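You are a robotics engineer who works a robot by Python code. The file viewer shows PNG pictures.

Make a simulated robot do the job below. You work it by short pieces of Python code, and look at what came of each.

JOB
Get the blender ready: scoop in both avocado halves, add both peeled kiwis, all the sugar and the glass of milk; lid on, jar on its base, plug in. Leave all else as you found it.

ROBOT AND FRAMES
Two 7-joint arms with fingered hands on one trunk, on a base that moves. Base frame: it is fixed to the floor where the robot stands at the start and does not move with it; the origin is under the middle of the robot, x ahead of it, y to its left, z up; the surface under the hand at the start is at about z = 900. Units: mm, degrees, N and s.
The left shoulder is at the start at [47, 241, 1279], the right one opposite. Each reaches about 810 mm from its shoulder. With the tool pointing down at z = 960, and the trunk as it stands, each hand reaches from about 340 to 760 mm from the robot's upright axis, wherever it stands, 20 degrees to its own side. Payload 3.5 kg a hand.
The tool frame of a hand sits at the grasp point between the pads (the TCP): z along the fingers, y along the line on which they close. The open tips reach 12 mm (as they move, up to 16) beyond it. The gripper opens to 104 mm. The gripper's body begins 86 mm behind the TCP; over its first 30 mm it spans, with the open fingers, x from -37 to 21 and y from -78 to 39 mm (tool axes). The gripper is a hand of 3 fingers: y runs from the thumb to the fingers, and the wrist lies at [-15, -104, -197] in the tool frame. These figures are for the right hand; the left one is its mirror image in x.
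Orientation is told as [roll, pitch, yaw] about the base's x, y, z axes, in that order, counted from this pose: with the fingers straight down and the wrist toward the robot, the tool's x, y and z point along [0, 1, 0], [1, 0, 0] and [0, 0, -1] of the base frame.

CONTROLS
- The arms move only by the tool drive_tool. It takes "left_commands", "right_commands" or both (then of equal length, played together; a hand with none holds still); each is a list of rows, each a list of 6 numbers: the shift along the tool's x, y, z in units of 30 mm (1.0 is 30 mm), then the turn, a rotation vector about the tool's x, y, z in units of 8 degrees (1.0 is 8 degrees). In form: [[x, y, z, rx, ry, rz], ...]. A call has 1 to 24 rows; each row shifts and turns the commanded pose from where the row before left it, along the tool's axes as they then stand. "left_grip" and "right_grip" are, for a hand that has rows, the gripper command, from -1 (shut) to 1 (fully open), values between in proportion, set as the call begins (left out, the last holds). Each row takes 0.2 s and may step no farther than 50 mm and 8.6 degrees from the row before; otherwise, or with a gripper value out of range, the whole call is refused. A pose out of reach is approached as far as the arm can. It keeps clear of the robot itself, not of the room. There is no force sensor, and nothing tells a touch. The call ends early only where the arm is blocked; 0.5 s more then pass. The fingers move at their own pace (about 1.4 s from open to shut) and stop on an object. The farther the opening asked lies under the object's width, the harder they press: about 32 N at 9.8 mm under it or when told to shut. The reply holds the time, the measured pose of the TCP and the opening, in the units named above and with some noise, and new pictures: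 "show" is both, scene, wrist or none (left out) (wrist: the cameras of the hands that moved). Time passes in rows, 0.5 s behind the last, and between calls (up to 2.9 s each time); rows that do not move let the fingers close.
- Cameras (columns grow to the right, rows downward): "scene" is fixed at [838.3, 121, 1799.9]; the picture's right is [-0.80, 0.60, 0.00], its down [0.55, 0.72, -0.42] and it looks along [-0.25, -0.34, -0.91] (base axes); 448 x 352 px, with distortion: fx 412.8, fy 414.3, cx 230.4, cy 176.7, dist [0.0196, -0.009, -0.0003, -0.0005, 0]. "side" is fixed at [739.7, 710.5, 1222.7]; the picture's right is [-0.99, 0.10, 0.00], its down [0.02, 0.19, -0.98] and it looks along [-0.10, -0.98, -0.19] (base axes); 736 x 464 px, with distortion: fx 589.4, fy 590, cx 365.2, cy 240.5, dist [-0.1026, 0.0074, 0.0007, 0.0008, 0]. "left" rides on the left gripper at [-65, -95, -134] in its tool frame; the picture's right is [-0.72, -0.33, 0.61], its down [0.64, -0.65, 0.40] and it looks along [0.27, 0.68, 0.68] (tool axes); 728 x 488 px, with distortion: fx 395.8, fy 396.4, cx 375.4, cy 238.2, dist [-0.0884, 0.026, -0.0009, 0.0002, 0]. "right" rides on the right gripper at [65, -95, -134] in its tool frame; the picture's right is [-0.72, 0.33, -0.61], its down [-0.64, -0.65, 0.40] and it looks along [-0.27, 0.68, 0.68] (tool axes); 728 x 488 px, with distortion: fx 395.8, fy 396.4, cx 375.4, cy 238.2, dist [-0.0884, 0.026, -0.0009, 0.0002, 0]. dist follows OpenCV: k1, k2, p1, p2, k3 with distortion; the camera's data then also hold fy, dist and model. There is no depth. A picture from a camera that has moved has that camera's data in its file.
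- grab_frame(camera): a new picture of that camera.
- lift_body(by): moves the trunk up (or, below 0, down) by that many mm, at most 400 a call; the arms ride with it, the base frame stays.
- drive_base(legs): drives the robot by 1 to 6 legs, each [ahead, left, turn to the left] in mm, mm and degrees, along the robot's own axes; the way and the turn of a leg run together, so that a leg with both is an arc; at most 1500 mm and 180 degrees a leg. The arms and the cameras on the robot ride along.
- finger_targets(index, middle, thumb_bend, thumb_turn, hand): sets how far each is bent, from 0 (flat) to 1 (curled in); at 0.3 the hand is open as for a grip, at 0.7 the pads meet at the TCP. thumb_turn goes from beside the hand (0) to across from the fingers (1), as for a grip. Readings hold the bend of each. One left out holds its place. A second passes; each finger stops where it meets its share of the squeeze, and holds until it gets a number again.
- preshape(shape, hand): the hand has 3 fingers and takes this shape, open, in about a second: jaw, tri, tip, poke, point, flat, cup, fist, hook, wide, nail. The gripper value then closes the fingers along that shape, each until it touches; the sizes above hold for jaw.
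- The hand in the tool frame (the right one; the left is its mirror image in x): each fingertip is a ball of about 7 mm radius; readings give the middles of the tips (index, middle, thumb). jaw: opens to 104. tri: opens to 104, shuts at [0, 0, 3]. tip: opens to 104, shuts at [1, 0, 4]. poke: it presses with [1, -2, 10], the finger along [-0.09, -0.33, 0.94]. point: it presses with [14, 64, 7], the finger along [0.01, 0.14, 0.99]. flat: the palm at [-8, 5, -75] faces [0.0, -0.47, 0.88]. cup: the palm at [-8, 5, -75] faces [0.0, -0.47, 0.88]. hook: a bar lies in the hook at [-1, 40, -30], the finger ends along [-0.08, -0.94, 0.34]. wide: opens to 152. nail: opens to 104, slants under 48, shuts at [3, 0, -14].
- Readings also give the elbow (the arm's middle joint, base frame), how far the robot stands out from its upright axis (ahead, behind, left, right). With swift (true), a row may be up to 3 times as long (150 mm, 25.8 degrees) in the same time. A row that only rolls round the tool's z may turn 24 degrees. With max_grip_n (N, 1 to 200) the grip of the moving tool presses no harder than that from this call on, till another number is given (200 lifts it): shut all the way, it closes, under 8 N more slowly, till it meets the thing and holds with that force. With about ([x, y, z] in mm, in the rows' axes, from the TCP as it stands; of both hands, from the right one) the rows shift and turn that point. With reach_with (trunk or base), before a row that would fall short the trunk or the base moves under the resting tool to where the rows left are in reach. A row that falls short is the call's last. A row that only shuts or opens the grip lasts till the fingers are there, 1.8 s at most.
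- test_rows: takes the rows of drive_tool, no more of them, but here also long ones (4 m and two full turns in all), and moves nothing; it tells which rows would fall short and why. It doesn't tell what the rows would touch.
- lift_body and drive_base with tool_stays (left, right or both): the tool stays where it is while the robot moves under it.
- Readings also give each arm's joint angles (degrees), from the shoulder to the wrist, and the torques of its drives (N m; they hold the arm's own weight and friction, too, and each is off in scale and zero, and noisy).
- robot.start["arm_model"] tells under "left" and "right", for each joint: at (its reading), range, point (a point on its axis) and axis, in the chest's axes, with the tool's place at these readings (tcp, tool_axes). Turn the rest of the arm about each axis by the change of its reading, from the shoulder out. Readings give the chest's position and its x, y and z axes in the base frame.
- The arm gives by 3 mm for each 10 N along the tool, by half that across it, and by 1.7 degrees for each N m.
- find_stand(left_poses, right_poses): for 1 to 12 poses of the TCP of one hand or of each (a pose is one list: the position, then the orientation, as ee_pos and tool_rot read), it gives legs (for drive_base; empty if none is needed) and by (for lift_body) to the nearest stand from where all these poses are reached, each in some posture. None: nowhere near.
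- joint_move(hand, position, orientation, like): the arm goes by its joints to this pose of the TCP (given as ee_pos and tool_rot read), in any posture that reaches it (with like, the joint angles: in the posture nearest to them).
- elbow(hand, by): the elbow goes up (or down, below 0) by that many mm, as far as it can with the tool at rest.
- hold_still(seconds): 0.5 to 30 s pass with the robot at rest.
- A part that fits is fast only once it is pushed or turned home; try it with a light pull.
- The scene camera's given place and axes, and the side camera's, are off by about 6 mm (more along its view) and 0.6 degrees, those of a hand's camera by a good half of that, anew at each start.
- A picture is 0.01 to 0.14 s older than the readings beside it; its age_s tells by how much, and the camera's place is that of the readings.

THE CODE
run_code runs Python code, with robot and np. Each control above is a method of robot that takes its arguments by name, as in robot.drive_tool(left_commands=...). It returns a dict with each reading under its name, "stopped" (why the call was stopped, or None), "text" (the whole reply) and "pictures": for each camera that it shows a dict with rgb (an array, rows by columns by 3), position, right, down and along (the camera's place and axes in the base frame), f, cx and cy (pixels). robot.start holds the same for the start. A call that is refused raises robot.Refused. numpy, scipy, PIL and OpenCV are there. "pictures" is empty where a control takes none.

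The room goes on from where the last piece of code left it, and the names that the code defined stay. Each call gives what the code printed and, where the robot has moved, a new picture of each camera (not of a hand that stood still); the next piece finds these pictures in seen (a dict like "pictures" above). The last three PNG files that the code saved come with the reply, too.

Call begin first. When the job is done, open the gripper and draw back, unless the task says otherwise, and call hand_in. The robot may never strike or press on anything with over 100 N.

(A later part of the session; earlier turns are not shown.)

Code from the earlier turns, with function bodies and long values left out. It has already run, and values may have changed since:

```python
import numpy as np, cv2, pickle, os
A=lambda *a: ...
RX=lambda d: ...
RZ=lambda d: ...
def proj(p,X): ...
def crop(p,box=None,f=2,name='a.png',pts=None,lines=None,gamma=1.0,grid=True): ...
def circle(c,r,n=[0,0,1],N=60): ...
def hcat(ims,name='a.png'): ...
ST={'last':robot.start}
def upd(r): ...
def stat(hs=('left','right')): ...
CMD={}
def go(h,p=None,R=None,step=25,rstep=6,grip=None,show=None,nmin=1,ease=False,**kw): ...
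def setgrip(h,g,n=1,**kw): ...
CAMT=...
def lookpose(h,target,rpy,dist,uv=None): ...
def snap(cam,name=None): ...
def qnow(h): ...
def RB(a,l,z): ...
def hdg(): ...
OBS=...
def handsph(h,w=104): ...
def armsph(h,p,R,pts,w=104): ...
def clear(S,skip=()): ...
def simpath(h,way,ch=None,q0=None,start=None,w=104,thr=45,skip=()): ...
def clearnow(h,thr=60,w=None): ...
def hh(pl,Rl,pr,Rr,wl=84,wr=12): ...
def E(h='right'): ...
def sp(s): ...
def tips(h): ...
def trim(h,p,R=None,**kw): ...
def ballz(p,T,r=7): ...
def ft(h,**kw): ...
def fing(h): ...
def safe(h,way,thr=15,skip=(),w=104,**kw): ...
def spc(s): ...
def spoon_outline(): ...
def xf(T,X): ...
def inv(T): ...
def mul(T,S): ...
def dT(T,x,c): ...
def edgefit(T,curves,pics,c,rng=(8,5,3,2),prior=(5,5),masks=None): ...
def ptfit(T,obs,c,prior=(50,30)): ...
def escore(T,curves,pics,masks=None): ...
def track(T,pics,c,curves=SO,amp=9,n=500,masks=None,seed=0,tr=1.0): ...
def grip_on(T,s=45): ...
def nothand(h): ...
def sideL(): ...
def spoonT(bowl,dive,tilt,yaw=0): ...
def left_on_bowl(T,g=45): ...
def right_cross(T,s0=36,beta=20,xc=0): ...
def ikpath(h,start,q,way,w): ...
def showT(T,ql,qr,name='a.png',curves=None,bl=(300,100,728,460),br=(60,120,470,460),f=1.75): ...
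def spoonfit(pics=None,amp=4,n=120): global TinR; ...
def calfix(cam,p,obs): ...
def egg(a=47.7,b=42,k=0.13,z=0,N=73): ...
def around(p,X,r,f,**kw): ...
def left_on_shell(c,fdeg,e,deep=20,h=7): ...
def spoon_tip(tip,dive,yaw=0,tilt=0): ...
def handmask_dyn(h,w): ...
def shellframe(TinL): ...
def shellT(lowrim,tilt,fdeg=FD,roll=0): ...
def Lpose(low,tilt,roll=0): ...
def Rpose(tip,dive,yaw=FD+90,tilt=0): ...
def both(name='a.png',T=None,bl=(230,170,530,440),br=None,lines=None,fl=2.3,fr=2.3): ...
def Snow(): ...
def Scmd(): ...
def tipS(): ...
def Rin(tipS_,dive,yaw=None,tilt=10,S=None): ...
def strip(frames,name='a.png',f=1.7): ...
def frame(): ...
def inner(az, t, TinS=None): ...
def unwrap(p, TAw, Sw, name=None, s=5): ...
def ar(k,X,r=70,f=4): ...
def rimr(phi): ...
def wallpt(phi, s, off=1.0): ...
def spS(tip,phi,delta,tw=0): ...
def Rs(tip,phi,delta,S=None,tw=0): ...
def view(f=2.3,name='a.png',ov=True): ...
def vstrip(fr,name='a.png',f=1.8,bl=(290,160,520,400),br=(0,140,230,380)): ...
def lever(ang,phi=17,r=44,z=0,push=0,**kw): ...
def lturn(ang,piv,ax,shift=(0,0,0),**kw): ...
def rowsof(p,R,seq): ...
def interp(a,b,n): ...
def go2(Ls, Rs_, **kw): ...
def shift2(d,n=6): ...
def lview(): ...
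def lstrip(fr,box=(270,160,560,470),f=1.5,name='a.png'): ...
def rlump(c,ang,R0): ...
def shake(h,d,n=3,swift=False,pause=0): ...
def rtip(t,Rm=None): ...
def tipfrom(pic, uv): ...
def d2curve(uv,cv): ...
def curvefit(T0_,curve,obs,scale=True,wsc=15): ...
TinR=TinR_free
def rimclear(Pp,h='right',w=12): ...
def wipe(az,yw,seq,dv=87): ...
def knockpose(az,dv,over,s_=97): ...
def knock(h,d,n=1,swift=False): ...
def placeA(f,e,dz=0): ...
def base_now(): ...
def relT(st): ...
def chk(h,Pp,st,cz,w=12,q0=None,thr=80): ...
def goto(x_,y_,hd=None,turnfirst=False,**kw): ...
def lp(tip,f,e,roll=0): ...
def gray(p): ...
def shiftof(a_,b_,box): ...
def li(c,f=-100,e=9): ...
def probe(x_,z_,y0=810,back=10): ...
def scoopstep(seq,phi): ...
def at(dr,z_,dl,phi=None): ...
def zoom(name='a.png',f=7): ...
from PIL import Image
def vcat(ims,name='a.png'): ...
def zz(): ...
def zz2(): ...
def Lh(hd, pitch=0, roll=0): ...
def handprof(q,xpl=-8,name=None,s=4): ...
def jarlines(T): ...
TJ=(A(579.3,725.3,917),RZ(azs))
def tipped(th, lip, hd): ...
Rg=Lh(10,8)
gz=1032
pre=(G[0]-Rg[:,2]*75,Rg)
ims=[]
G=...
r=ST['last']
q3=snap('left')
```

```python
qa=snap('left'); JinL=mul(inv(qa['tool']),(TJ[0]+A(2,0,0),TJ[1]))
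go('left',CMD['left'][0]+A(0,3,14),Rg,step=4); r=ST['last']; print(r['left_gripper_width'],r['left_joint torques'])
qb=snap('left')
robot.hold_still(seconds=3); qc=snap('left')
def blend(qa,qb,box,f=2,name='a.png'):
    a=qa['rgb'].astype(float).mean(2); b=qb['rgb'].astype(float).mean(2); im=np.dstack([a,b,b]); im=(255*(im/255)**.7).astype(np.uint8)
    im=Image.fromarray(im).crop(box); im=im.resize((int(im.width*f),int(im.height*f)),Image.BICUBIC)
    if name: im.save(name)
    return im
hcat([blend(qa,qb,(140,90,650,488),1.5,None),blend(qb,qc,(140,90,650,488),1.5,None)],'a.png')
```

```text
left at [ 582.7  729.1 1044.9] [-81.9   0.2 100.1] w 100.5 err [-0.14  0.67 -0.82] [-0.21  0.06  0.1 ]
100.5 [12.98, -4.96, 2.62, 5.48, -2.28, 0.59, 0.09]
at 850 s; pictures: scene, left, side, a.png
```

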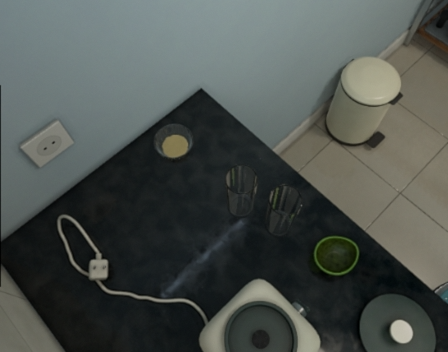

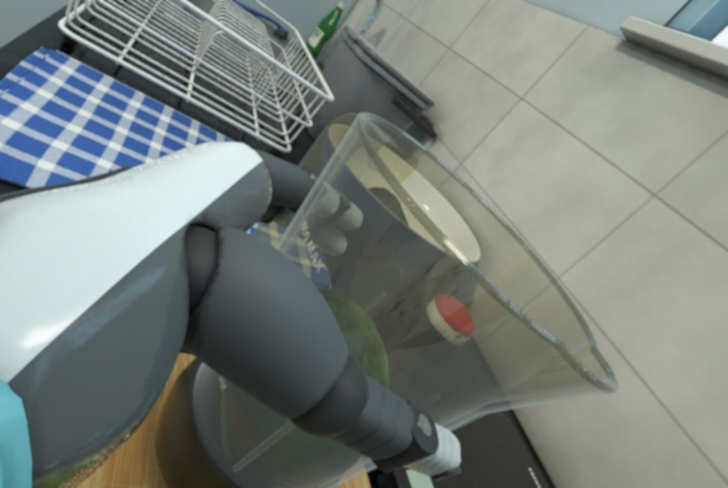

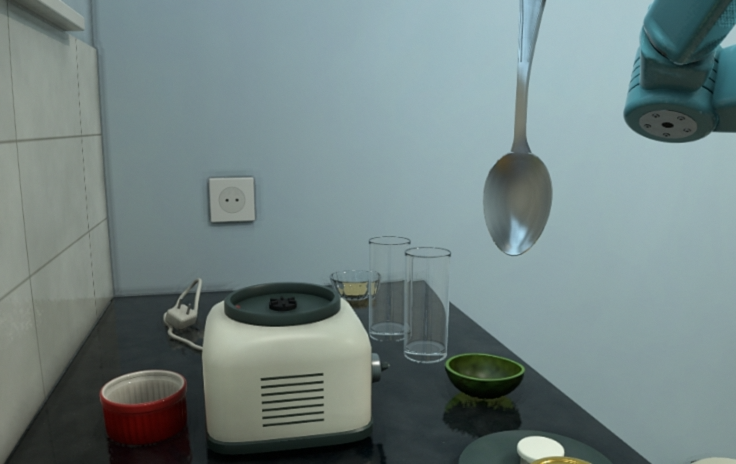

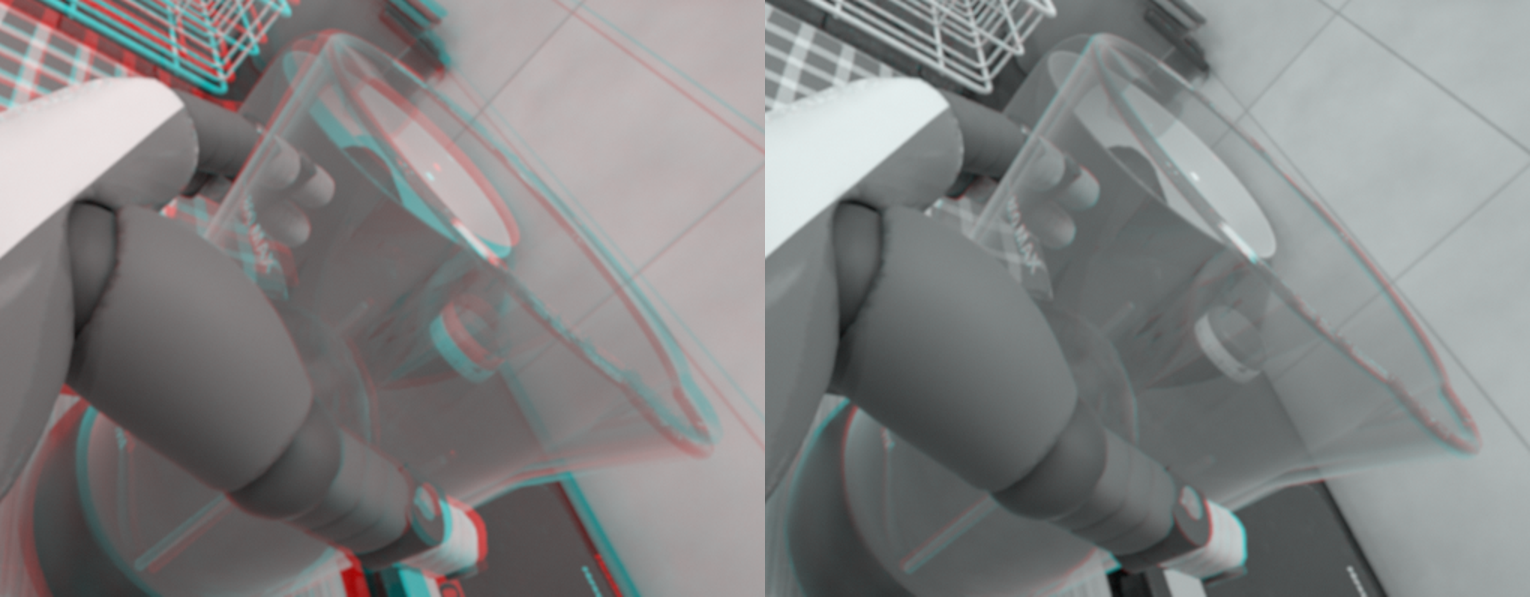

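```python
for i in range(3):
    r=robot.hold_still(seconds=2); upd(r); print(r['left_gripper_width'],r['left_fingertips'],r['left_bend'],r['left_joint torques'])
qd=snap('left')
hcat([blend(qc,qd,(140,90,650,488),1.5,None),crop(qd,(140,90,650,488),1.5,None,gamma=.7,lines=jarlines(mul(qd['tool'],JinL)))],'a.png')
```

```text
100.5 [[-5.1, 62.7, -0.4], [10.4, 60.2, 2.8], [1.4, -58.3, 1.4]] [0.29, 0.29, 0.37, 0.98] [12.89, -4.76, 2.98, 5.9, -2.29, 0.5, 0.07]
100.7 [[-5.1, 62.7, -0.4], [12.3, 59.9, 2.2], [0.8, -57.7, 0.9]] [0.29, 0.29, 0.37, 0.98] [12.89, -5.09, 2.71, 5.7, -2.28, 0.56, 0.07]
100.7 [[-5.1, 62.7, -0.4], [12.3, 59.9, 2.2], [0.8, -57.7, 0.9]] [0.29, 0.29, 0.37, 0.98] [12.55, -5.13, 2.7, 5.78, -2.24, 0.54, 0.07]
at 856 s; pictures: scene, side, a.png
```

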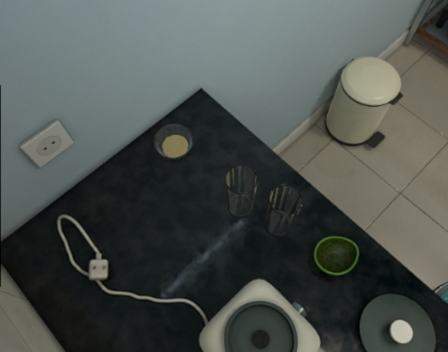

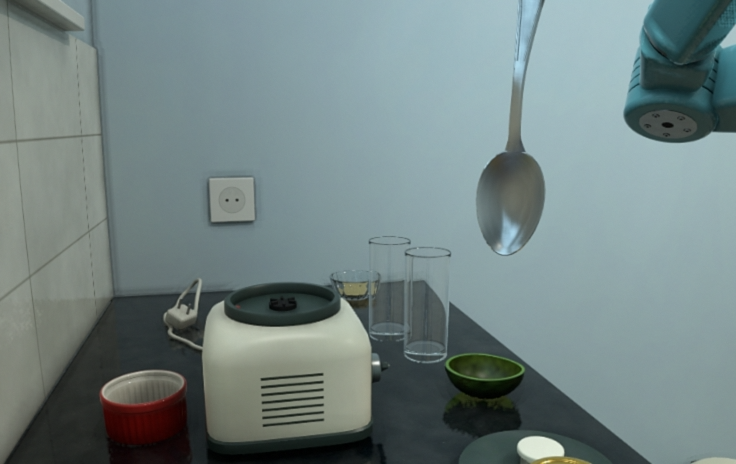

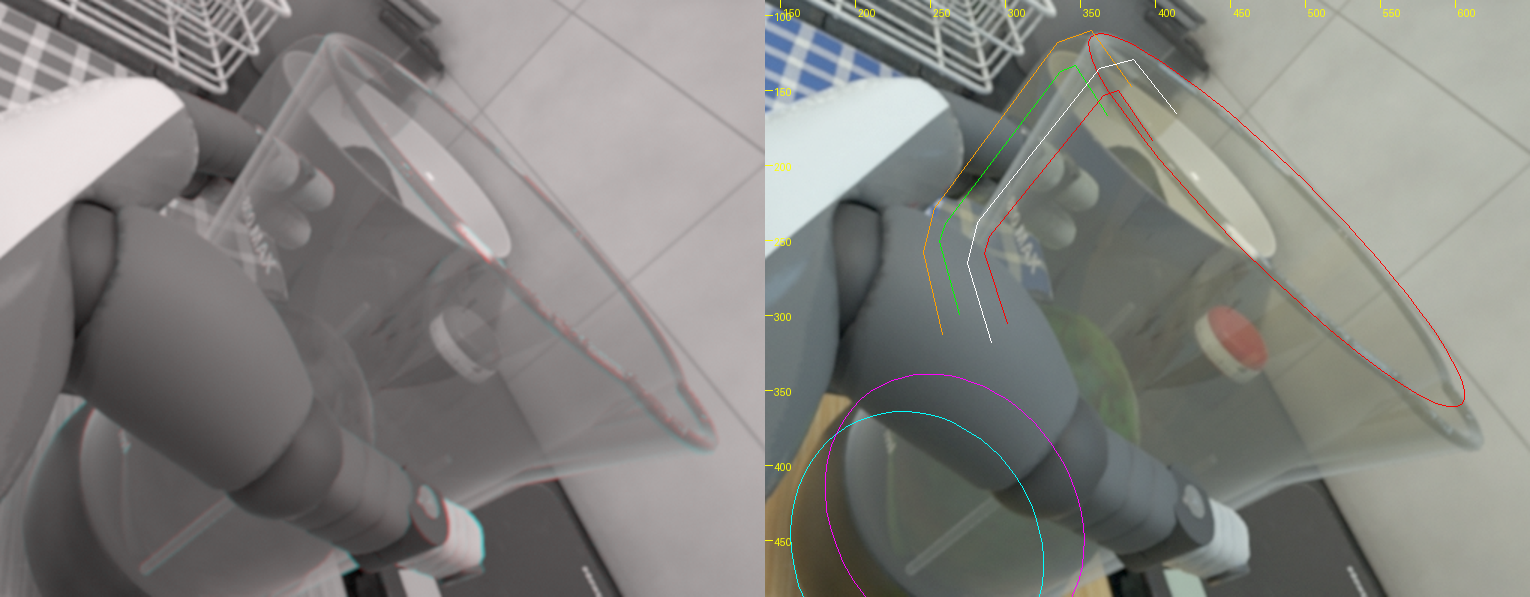

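```python
OBSJ={k:OBS.pop(k) for k in ('jar','jarh') if k in OBS}
jp=np.vstack([circle(A(0,0,z),r)[::4] for z,r in ((0,50),(30,51),(80,54),(130,58),(174,61))]+[A([[72,0,174],[-108,0,150],[-105,0,55]])])
def ptsclear(Pw,thr=60,skip=()):
    out={}
    for k,(x_,y_,r_,top) in OBS.items():
        if k in skip: continue
        dr=np.hypot(Pw[:,0]-x_,Pw[:,1]-y_)-r_; dz=Pw[:,2]-top
        d=np.where((dr>0)&(dz>0),np.hypot(dr,dz),np.maximum(dr,dz)).min()
        if d<thr: out[k]=round(float(d))
    out['zmin']=round(float(Pw[:,2].min())); return out
def tipped2(th,lip,roll=0,hd=10):
    t=A(np.cos(np.radians(hd-90)),np.sin(np.radians(hd-90)),0)
    Rj=RZ(hd)@RX(th)@RZ(-hd)@TJ[1]@RZ(roll)
    lj=RZ(-roll)@TJ[1].T@t*62+A(0,0,174)
    return (A(lip)-Rj@lj,Rj)
GinJ=inv(JinL); st=base_now(); cz=1270; q_=qnow('left')
PATH=[(0,(590,700,1125),0),(20,(590,715,1100),0),(40,(592,730,1065),0),(60,(594,740,1030),-6),(75,(595,745,1005),-12),(90,(595,750,980),-18),(100,(595,750,962),-20),(110,(595,750,950),-20),(120,(595,750,942),-20)]
for th,lip,ro in PATH:
    Tj=tipped2(th,lip,ro); pl=mul(Tj,GinJ); q_,e_,c_=chk('left',pl,st,cz,w=125,q0=A(q_)); print(th,pl[0].round(),q_,e_,c_,ptsclear(xf(Tj,jp)))
```

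```text
0 [ 579.  763. 1066.] [35, 4, -61, 99, -59, -108, 158] 0.0 {'kbowl': (72, 'hand10')} {'kbowl': 27, 'zmin': 951}
20 [ 576.  794. 1066.] [37, 13, -67, 99, -64, -108, 148] 0.0 {'kbowl': (64, 'hand10')} {'zmin': 941}
40 [ 577.  815. 1060.] [39, 20, -74, 96, -69, -105, 139] 0.0 {'counter': (55, 'hand0'), 'kbowl': (66, 'hand12')} {'zmin': 939}
60 [ 580.  822. 1055.] [42, 28, -80, 100, -70, -99, 127] 0.1 {'counter': (42, 'hand0'), 'kbowl': (46, 'hand12')} {'zmin': 953}
75 [ 583.  818. 1051.] [45, 32, -84, 104, -68, -93, 114] 0.1 {'counter': (47, 'hand0'), 'kbowl': (48, 'hand12')} {'zmin': 972}
90 [ 585.  808. 1043.] [48, 34, -87, 107, -64, -89, 99] 0.0 {'counter': (57, 'hand0'), 'kbowl': (54, 'hand12')} {'kbowl': 59, 'zmin': 972}
100 [ 587.  797. 1035.] [49, 33, -89, 106, -63, -88, 90] 0.0 {'counter': (45, 'hand12'), 'kbowl': (55, 'hand12')} {'kbowl': 52, 'zmin': 955}
110 [ 590.  784. 1030.] [51, 31, -92, 104, -63, -86, 82] 0.0 {'counter': (28, 'hand12'), 'kbowl': (54, 'hand12')} {'kbowl': 42, 'zmin': 943}
120 [ 592.  769. 1026.] [52, 30, -94, 103, -63, -85, 73] 0.0 {'counter': (14, 'hand12'), 'kbowl': (54, 'hand12')} {'kbowl': 28, 'zmin': 936}
at 856 s; pictures: none, as the robot has not moved
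```

```python
tg=A(595,800,1020); pl90=mul(tipped2(90,(595,750,980),-18),GinJ)
for rpy in ([-30,-10,50],[-35,0,70],[-45,-10,80],[-20,0,60],[-30,10,80],[-40,10,90]):
    pr=lookpose('right',tg,rpy,400,(230,150)); c,M=CAMT['right']; Ts=mul(pr,TinR)
    print(rpy,pr[0].round(),'cam',(pr[0]+pr[1]@c).round(),'tip',xf(Ts,A(168,0,7))[0].round(),chk('right',pr,st,cz,w=5),hh(*pl90,*pr))
```

```text
[-30, -10, 50] [ 482.  637. 1190.] cam [ 318.  634. 1255.] tip [ 424.  674. 1072.] ([90, 13, -69, 129, 41, -111, 45], 0.1, {}) (140, 'hand4', 'hand8')
[-35, 0, 70] [ 539.  645. 1222.] cam [ 384.  600. 1295.] tip [ 475.  637. 1102.] ([96, 18, -67, 114, 55, -92, 14], 0.0, {}) (148, 'hand5', 'hand7')
[-45, -10, 80] [ 526.  612. 1187.] cam [ 370.  536. 1219.] tip [ 490.  611. 1056.] ([84, 34, -68, 135, 38, -79, 12], 0.0, {}) (151, 'hand5', 'hand7')
[-20, 0, 60] [ 558.  631. 1215.] cam [ 418.  602. 1319.] tip [ 468.  649. 1114.] ([95, 20, -63, 105, 63, -91, 19], 0.0, {}) (156, 'hand6', 'hand7')
[-30, 10, 80] [ 590.  671. 1247.] cam [ 455.  615. 1346.] tip [ 515.  635. 1139.] ([103, 11, -67, 86, 70, -87, -11], 0.0, {}) (149, 'hand6', 'hand7')
[-40, 10, 90] [ 578.  672. 1247.] cam [ 442.  589. 1323.] tip [ 531.  622. 1129.] ([101, 16, -68, 99, 67, -81, -17], 0.1, {}) (146, 'hand6', 'hand7')
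at 856 s; pictures: none, as the robot has not moved
```

```python
def jpose(k): 
    th,lip,ro=PATH[k]; return mul(tipped2(th,lip,ro),GinJ)
safe('left',[jpose(0),jpose(1)],thr=15,w=125,step=8,rstep=3)
pr=lookpose('right',tg,[-42,0,80],420,(230,150)); print(pr[0],hh(*CMD['left'],*pr))
safe('right',[pr],thr=20,w=5)
def jv(f=1.6):
    ql=snap('left'); qr=snap('right'); c=proj(qr,xf(mul(ql['tool'],JinL),A(0,0,90)))[0]; x0=np.clip(c[0]-170,0,388); y0=np.clip(c[1]-130,0,228)
    a=crop(ql,(140,90,660,488),520/398,None,gamma=.7); b=crop(qr,(x0,y0,x0+340,y0+260),2,None,gamma=.7)
    im=Image.new('RGB',(a.width+b.width,max(a.height,b.height))); im.paste(a,(0,0)); im.paste(b,(a.width,0)); return im
ims=[]
for k in (2,3):
    safe('left',[jpose(k)],thr=10,w=125,step=8,rstep=2.5); r=ST['last']; print(r['left_gripper_width'],r['left_fingertips']); ims.append(jv())
vcat(ims)
```

```text
left at [ 577.3  793.4 1065.4] [-82.3 -19.5  99.9] w 100.7 err [ 0.98 -0.32 -0.65] [-0.19 -0.09 -0.18]
[ 531.97  630.07 1233.41] (97, 'hand12', 'hand8')
right at [ 532.3  632.  1233.2] [-42.   -0.2  80. ] w 0.2 err [ 0.33  1.93 -0.21] [ 0.2  -0.03  0.  ]
left at [ 577.9  816.  1058.4] [-82.  -39.7  99.9] w 100.5 err [ 0.76  0.59 -2.02] [-0.04  0.2  -0.01]
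100.5 [[-4.8, 62.1, -0.3], [11.3, 60.1, 4.8], [1.0, -58.6, 1.0]]
left at [ 579.9  822.6 1055.4] [-72.1 -59.3  88.4] w 100.3 err [-0.03  0.79  0.08] [0.12 0.02 0.09]
100.3 [[-4.8, 62.1, -0.3], [10.4, 58.8, 4.0], [-1.7, -58.9, 0.6]]
at 865 s; pictures: scene, right, left, side, a.png
```

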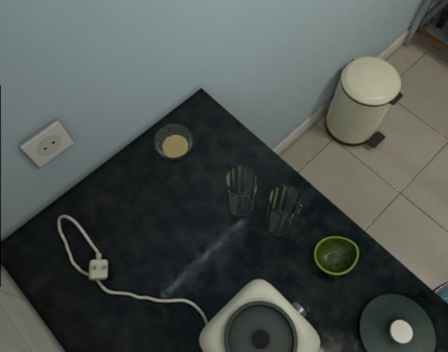

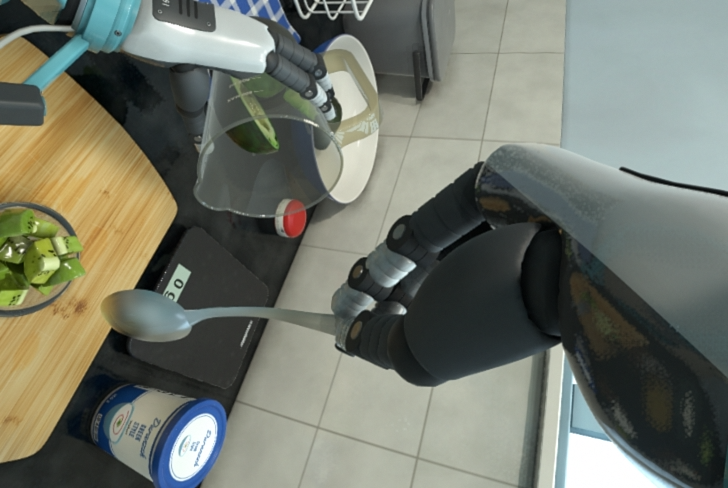

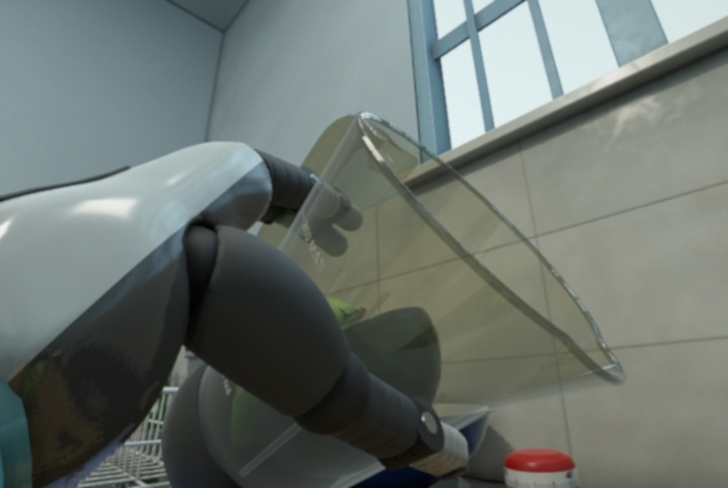

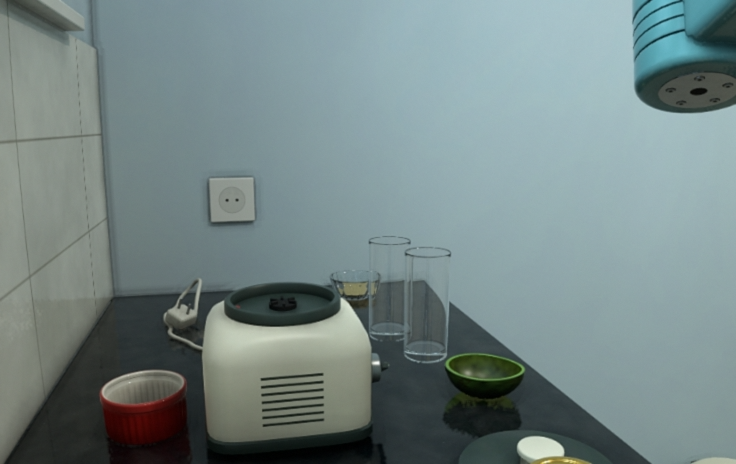

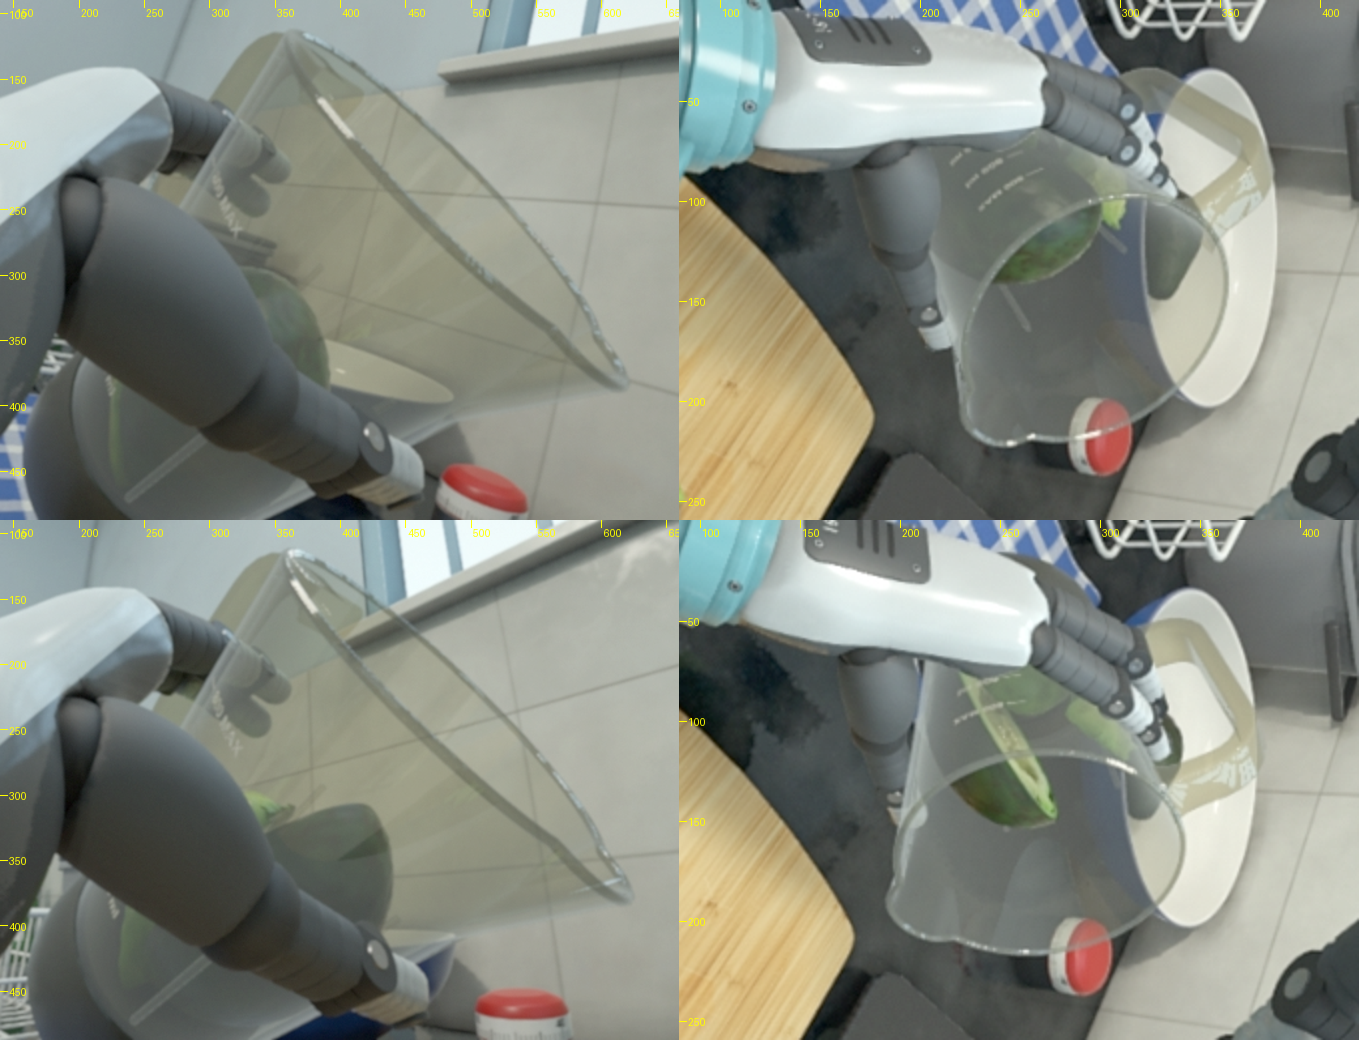

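```python
ims=[]
for k in (4,5):
    safe('left',[jpose(k)],thr=10,w=125,step=8,rstep=2); r=ST['last']; print(r['left_gripper_width'],r['left_fingertips']); ims.append(jv())
vcat(ims)
```

```text
left at [ 582.5  817.3 1050.9] [-44.6 -70.8  60.6] w 100.1 err [-0.2  -0.29 -0.  ] [ 0.18  0.07 -0.26]
100.1 [[-6.2, 61.3, 0.3], [9.2, 59.2, 4.6], [0.0, -60.4, 1.1]]
left at [ 584.   809.1 1043.1] [  6.9 -72.3  10.7] w 100.1 err [-1.34  0.66 -0.23] [ 0.05 -0.24 -0.23]
100.1 [[-6.3, 61.7, -0.5], [9.2, 59.2, 4.6], [0.0, -60.4, 1.1]]
at 869 s; pictures: scene, left, side, a.png
```

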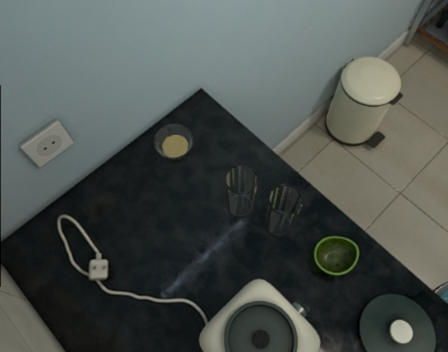

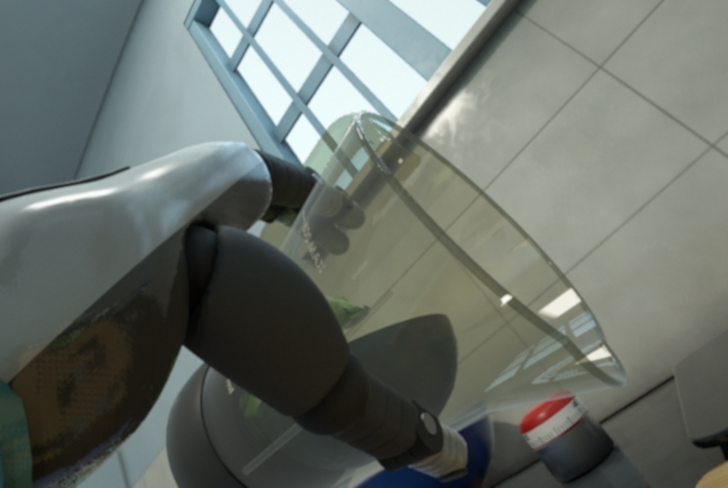

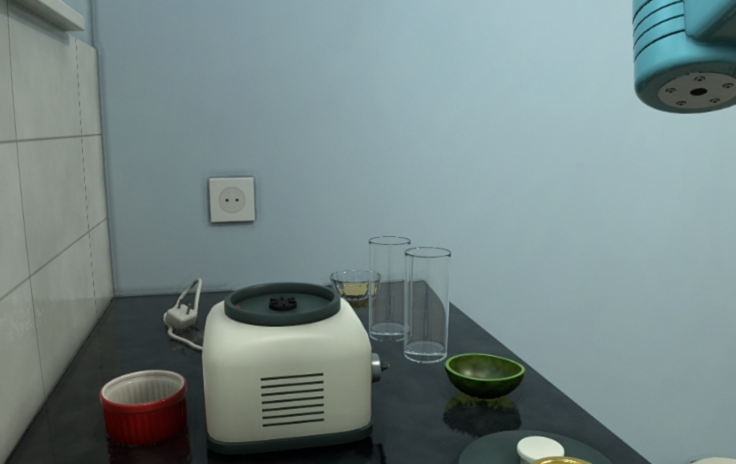

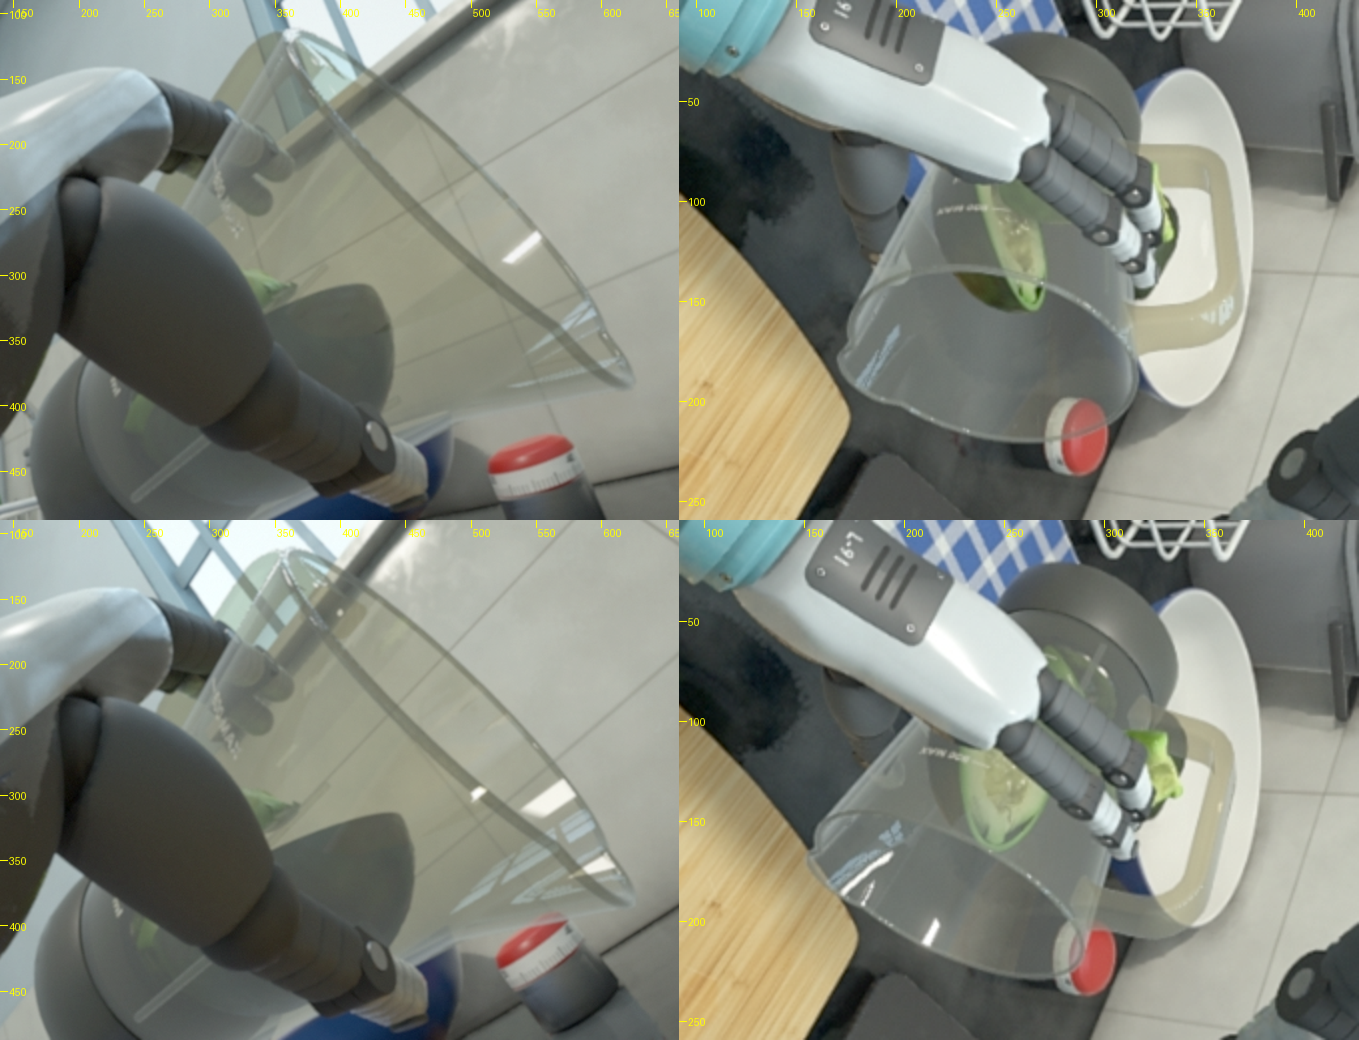

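```python
PATH+= [(97,(590,748,958),-24),(103,(590,748,948),-27),(108,(590,748,943),-28),(113,(590,748,940),-29),(118,(590,748,938),-30),(124,(590,748,936),-32)]
q_=qnow('left'); c,M=CAMT['left']
for k in range(9,15):
    th,lip,ro=PATH[k]; Tj=tipped2(th,lip,ro); pl=jpose(k); q_,e_,c_=chk('left',pl,st,cz,w=125,q0=A(q_)); print(th,pl[0].round(),q_,e_,c_,ptsclear(xf(Tj,jp)),'cam',(pl[0]+pl[1]@c).round())
ims=[]
for k in (9,10):
    safe('left',[jpose(k)],thr=10,w=125,step=6,rstep=1.5); r=ST['last']; print(r['left_gripper_width'],r['left_fingertips']); ims.append(jv())
vcat(ims)
```

```text
97 [ 582.  798. 1028.] [37, 32, -74, 109, -65, -79, 85] 0.0 {'counter': (54, 'hand12'), 'kbowl': (61, 'hand12')} {'kbowl': 52, 'zmin': 952} cam [446. 695. 982.]
103 [ 583.  791. 1023.] [38, 31, -75, 109, -62, -79, 77] 0.0 {'counter': (49, 'hand12'), 'kbowl': (60, 'hand12')} {'kbowl': 46, 'zmin': 944} cam [445. 691. 977.]
108 [ 584.  784. 1021.] [39, 30, -76, 108, -61, -79, 72] 0.0 {'counter': (43, 'hand12'), 'kbowl': (59, 'hand12')} {'kbowl': 42, 'zmin': 939} cam [445. 688. 972.]
113 [ 586.  778. 1021.] [40, 28, -77, 108, -60, -80, 66] 0.0 {'counter': (39, 'hand12'), 'kbowl': (58, 'hand12')} {'kbowl': 35, 'zmin': 937} cam [446. 684. 968.]
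118 [ 587.  770. 1022.] [41, 27, -78, 107, -58, -80, 60] 0.0 {'counter': (36, 'hand12'), 'kbowl': (57, 'hand12')} {'kbowl': 28, 'zmin': 935} cam [446. 681. 965.]
124 [ 589.  762. 1021.] [42, 25, -78, 107, -56, -81, 53] 0.0 {'counter': (34, 'hand12'), 'kbowl': (50, 'hand4')} {'kbowl': 19, 'zmin': 934} cam [446. 675. 963.]
left at [ 582.1  799.4 1027.7] [ 24.1 -65.   -4.9] w 100.1 err [ 0.21  0.96 -0.31] [ 0.05  0.2  -0.14]
100.1 [[-6.3, 61.7, -0.5], [9.2, 59.2, 4.6], [0.0, -60.4, 1.1]]
left at [ 583.7  791.  1022.6] [ 34.3 -60.3 -13.4] w 100.0 err [ 0.43  0.02 -0.32] [ 0.02  0.13 -0.07]
100.0 [[-6.6, 62.7, -0.2], [9.2, 59.2, 4.6], [-2.0, -59.8, 1.1]]
at 873 s; pictures: scene, left, side, a.png
```

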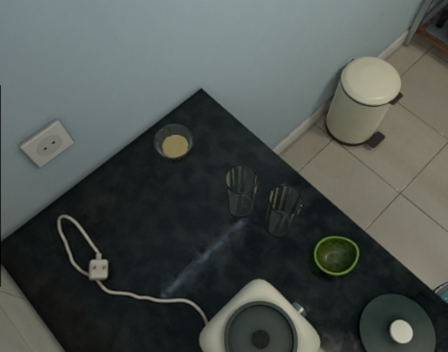

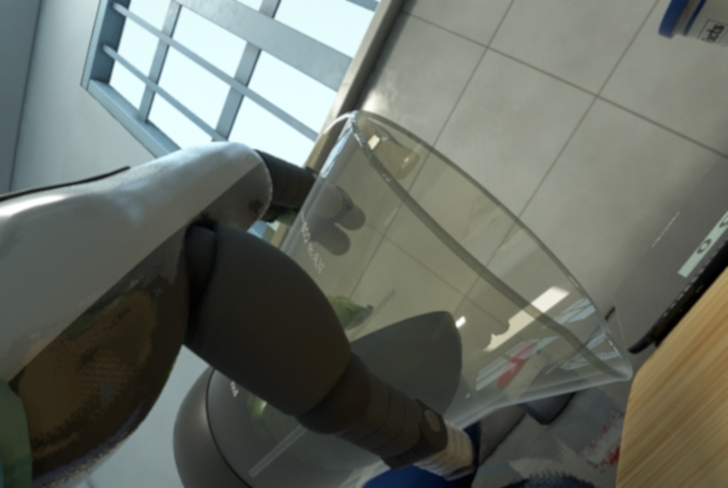

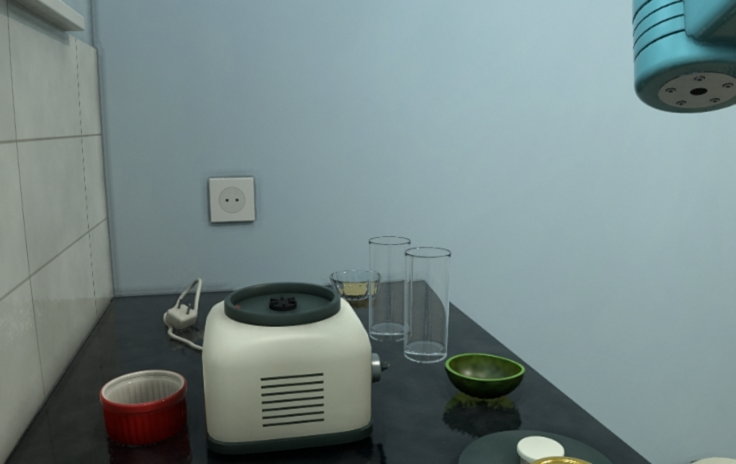

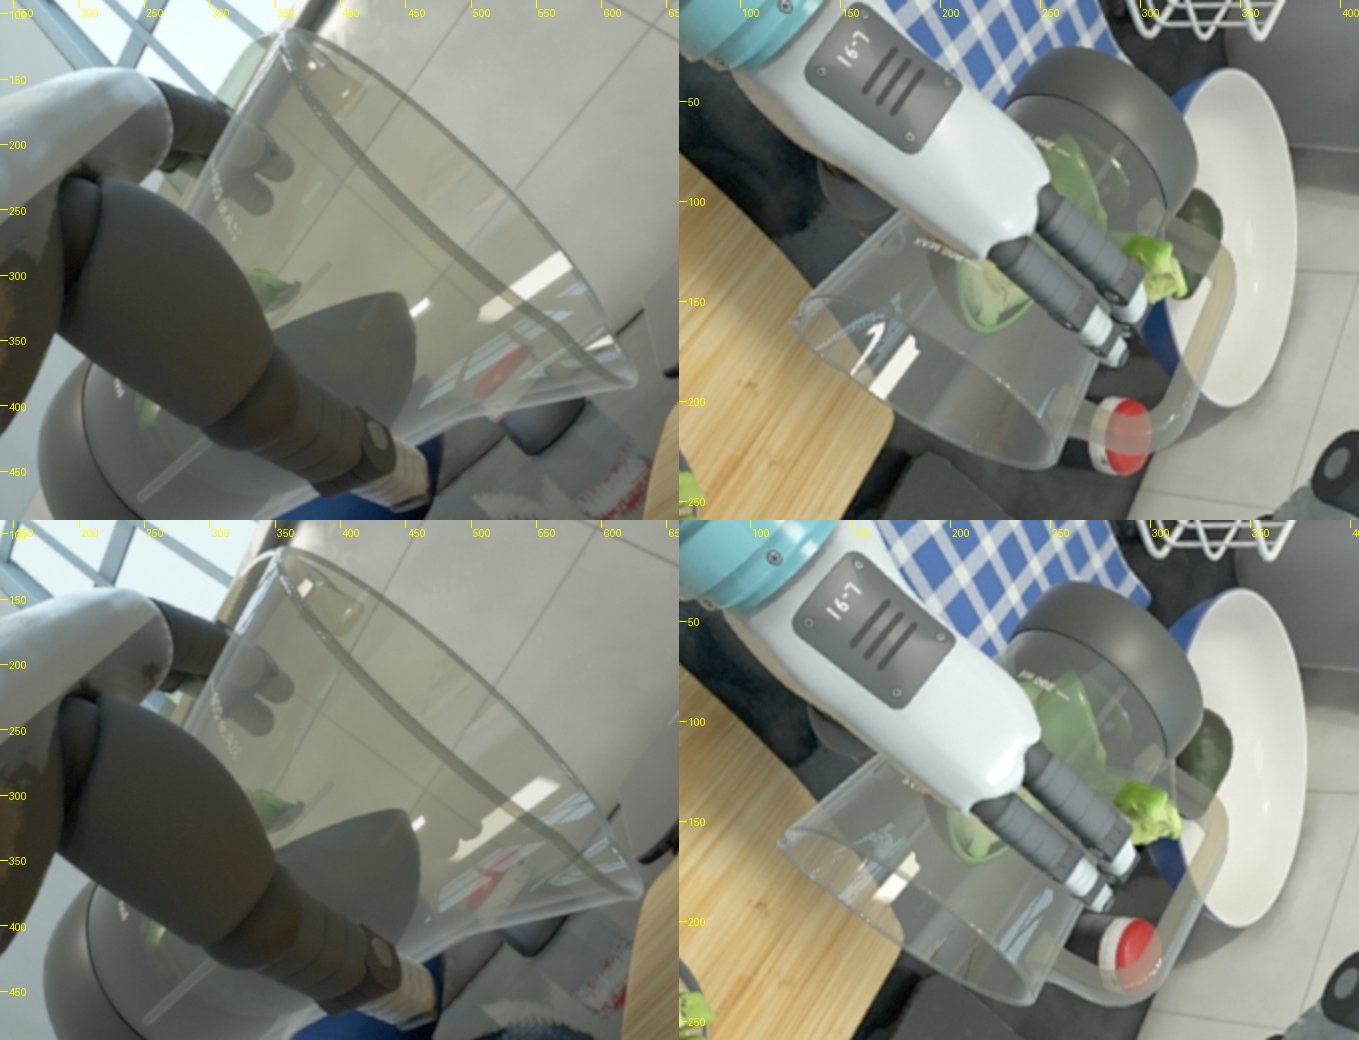

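```python
ims=[]
for k in (11,12):
    safe('left',[jpose(k)],thr=10,w=125,step=6,rstep=1.0); r=ST['last']; print(r['left_gripper_width'],r['left_fingertips']); ims.append(jv())
vcat(ims)
```

```text
left at [ 584.4  784.3 1022.1] [ 42.1 -57.2 -19.8] w 100.3 err [-0.06 -0.09  0.69] [ 0.02  0.13 -0.06]
100.3 [[-7.3, 62.3, -0.5], [9.1, 59.9, 4.4], [-1.1, -60.4, 1.6]]
left at [ 585.1  777.8 1021. ] [ 49.  -54.  -25.3] w 100.3 err [-0.59  0.27 -0.31] [ 0.08 -0.19 -0.22]
100.3 [[-7.0, 61.6, 1.3], [9.1, 59.9, 4.4], [-1.1, -60.4, 1.6]]
at 876 s; pictures: scene, left, side, a.png
```

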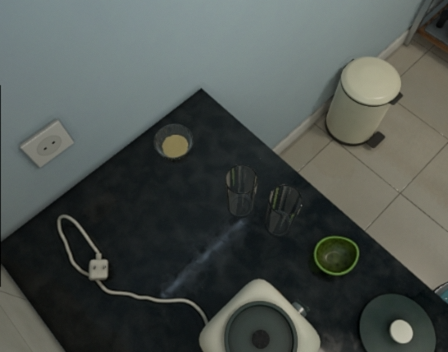

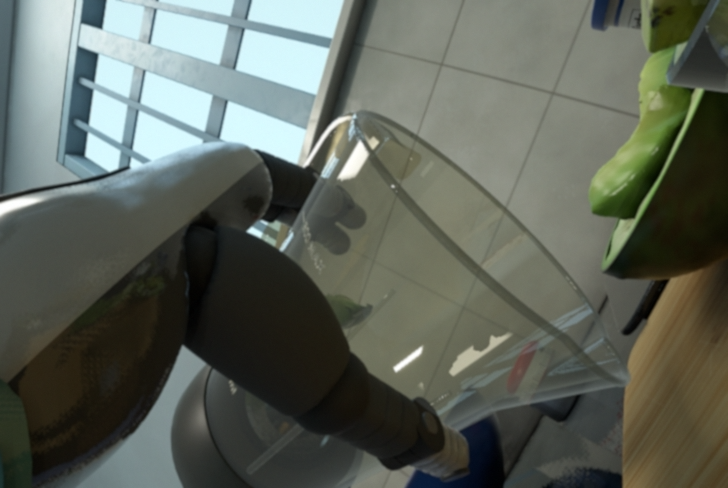

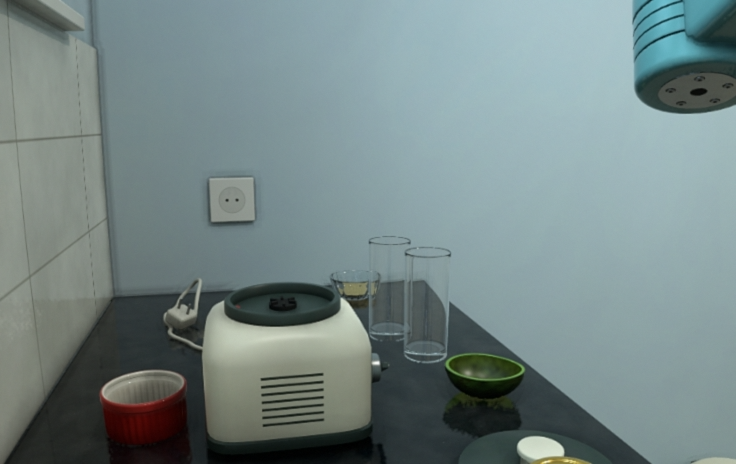

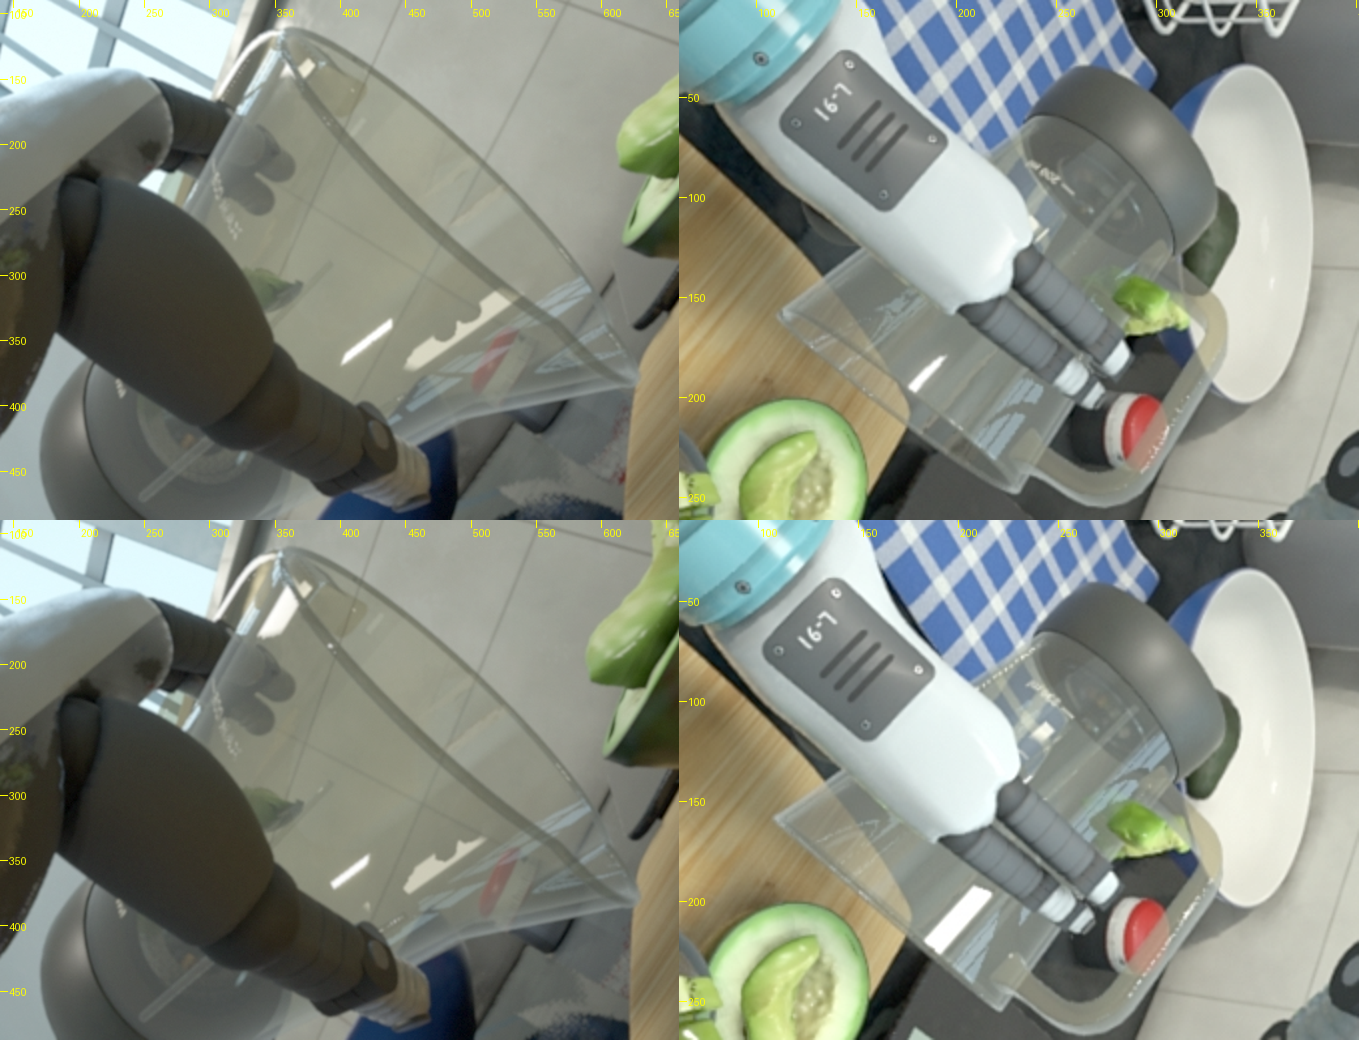

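```python
safe('left',[jpose(k) for k in (10,9,5,4,3,2,1)],thr=10,w=125,step=10,rstep=4)
r=ST['last']; print(r['left_gripper_width'],r['left_fingertips'])
pr=lookpose('right',A(600,690,950),[-30,0,80],360,(230,150)); print(pr[0],hh(*CMD['left'],*pr),xf(mul(pr,TinR),A(168,0,7))[0])
safe('right',[pr],thr=20,w=5)
q4=snap('right','b1'); crop(q4,(80,20,400,290),4,'a.png',gamma=.8)
```

```text
left at [ 576.7  794.4 1065. ] [-82.3 -20.  100.1] w 100.3 err [ 0.38  0.68 -1.05] [ 0.3  -0.    0.02]
100.3 [[-5.8, 61.6, 0.5], [10.6, 58.9, 3.2], [0.8, -60.7, 0.8]]
[ 603.74  547.94 1122.79] (94, 'hand12', 'hand5') [ 531.85  530.87 1008.19]
right at [ 603.7  548.9 1122. ] [-30.2   0.2  80.1] w 0.2 err [-0.04  0.96 -0.79] [-0.23 -0.16  0.1 ]
at 885 s; pictures: scene, right, left, side, a.png
```

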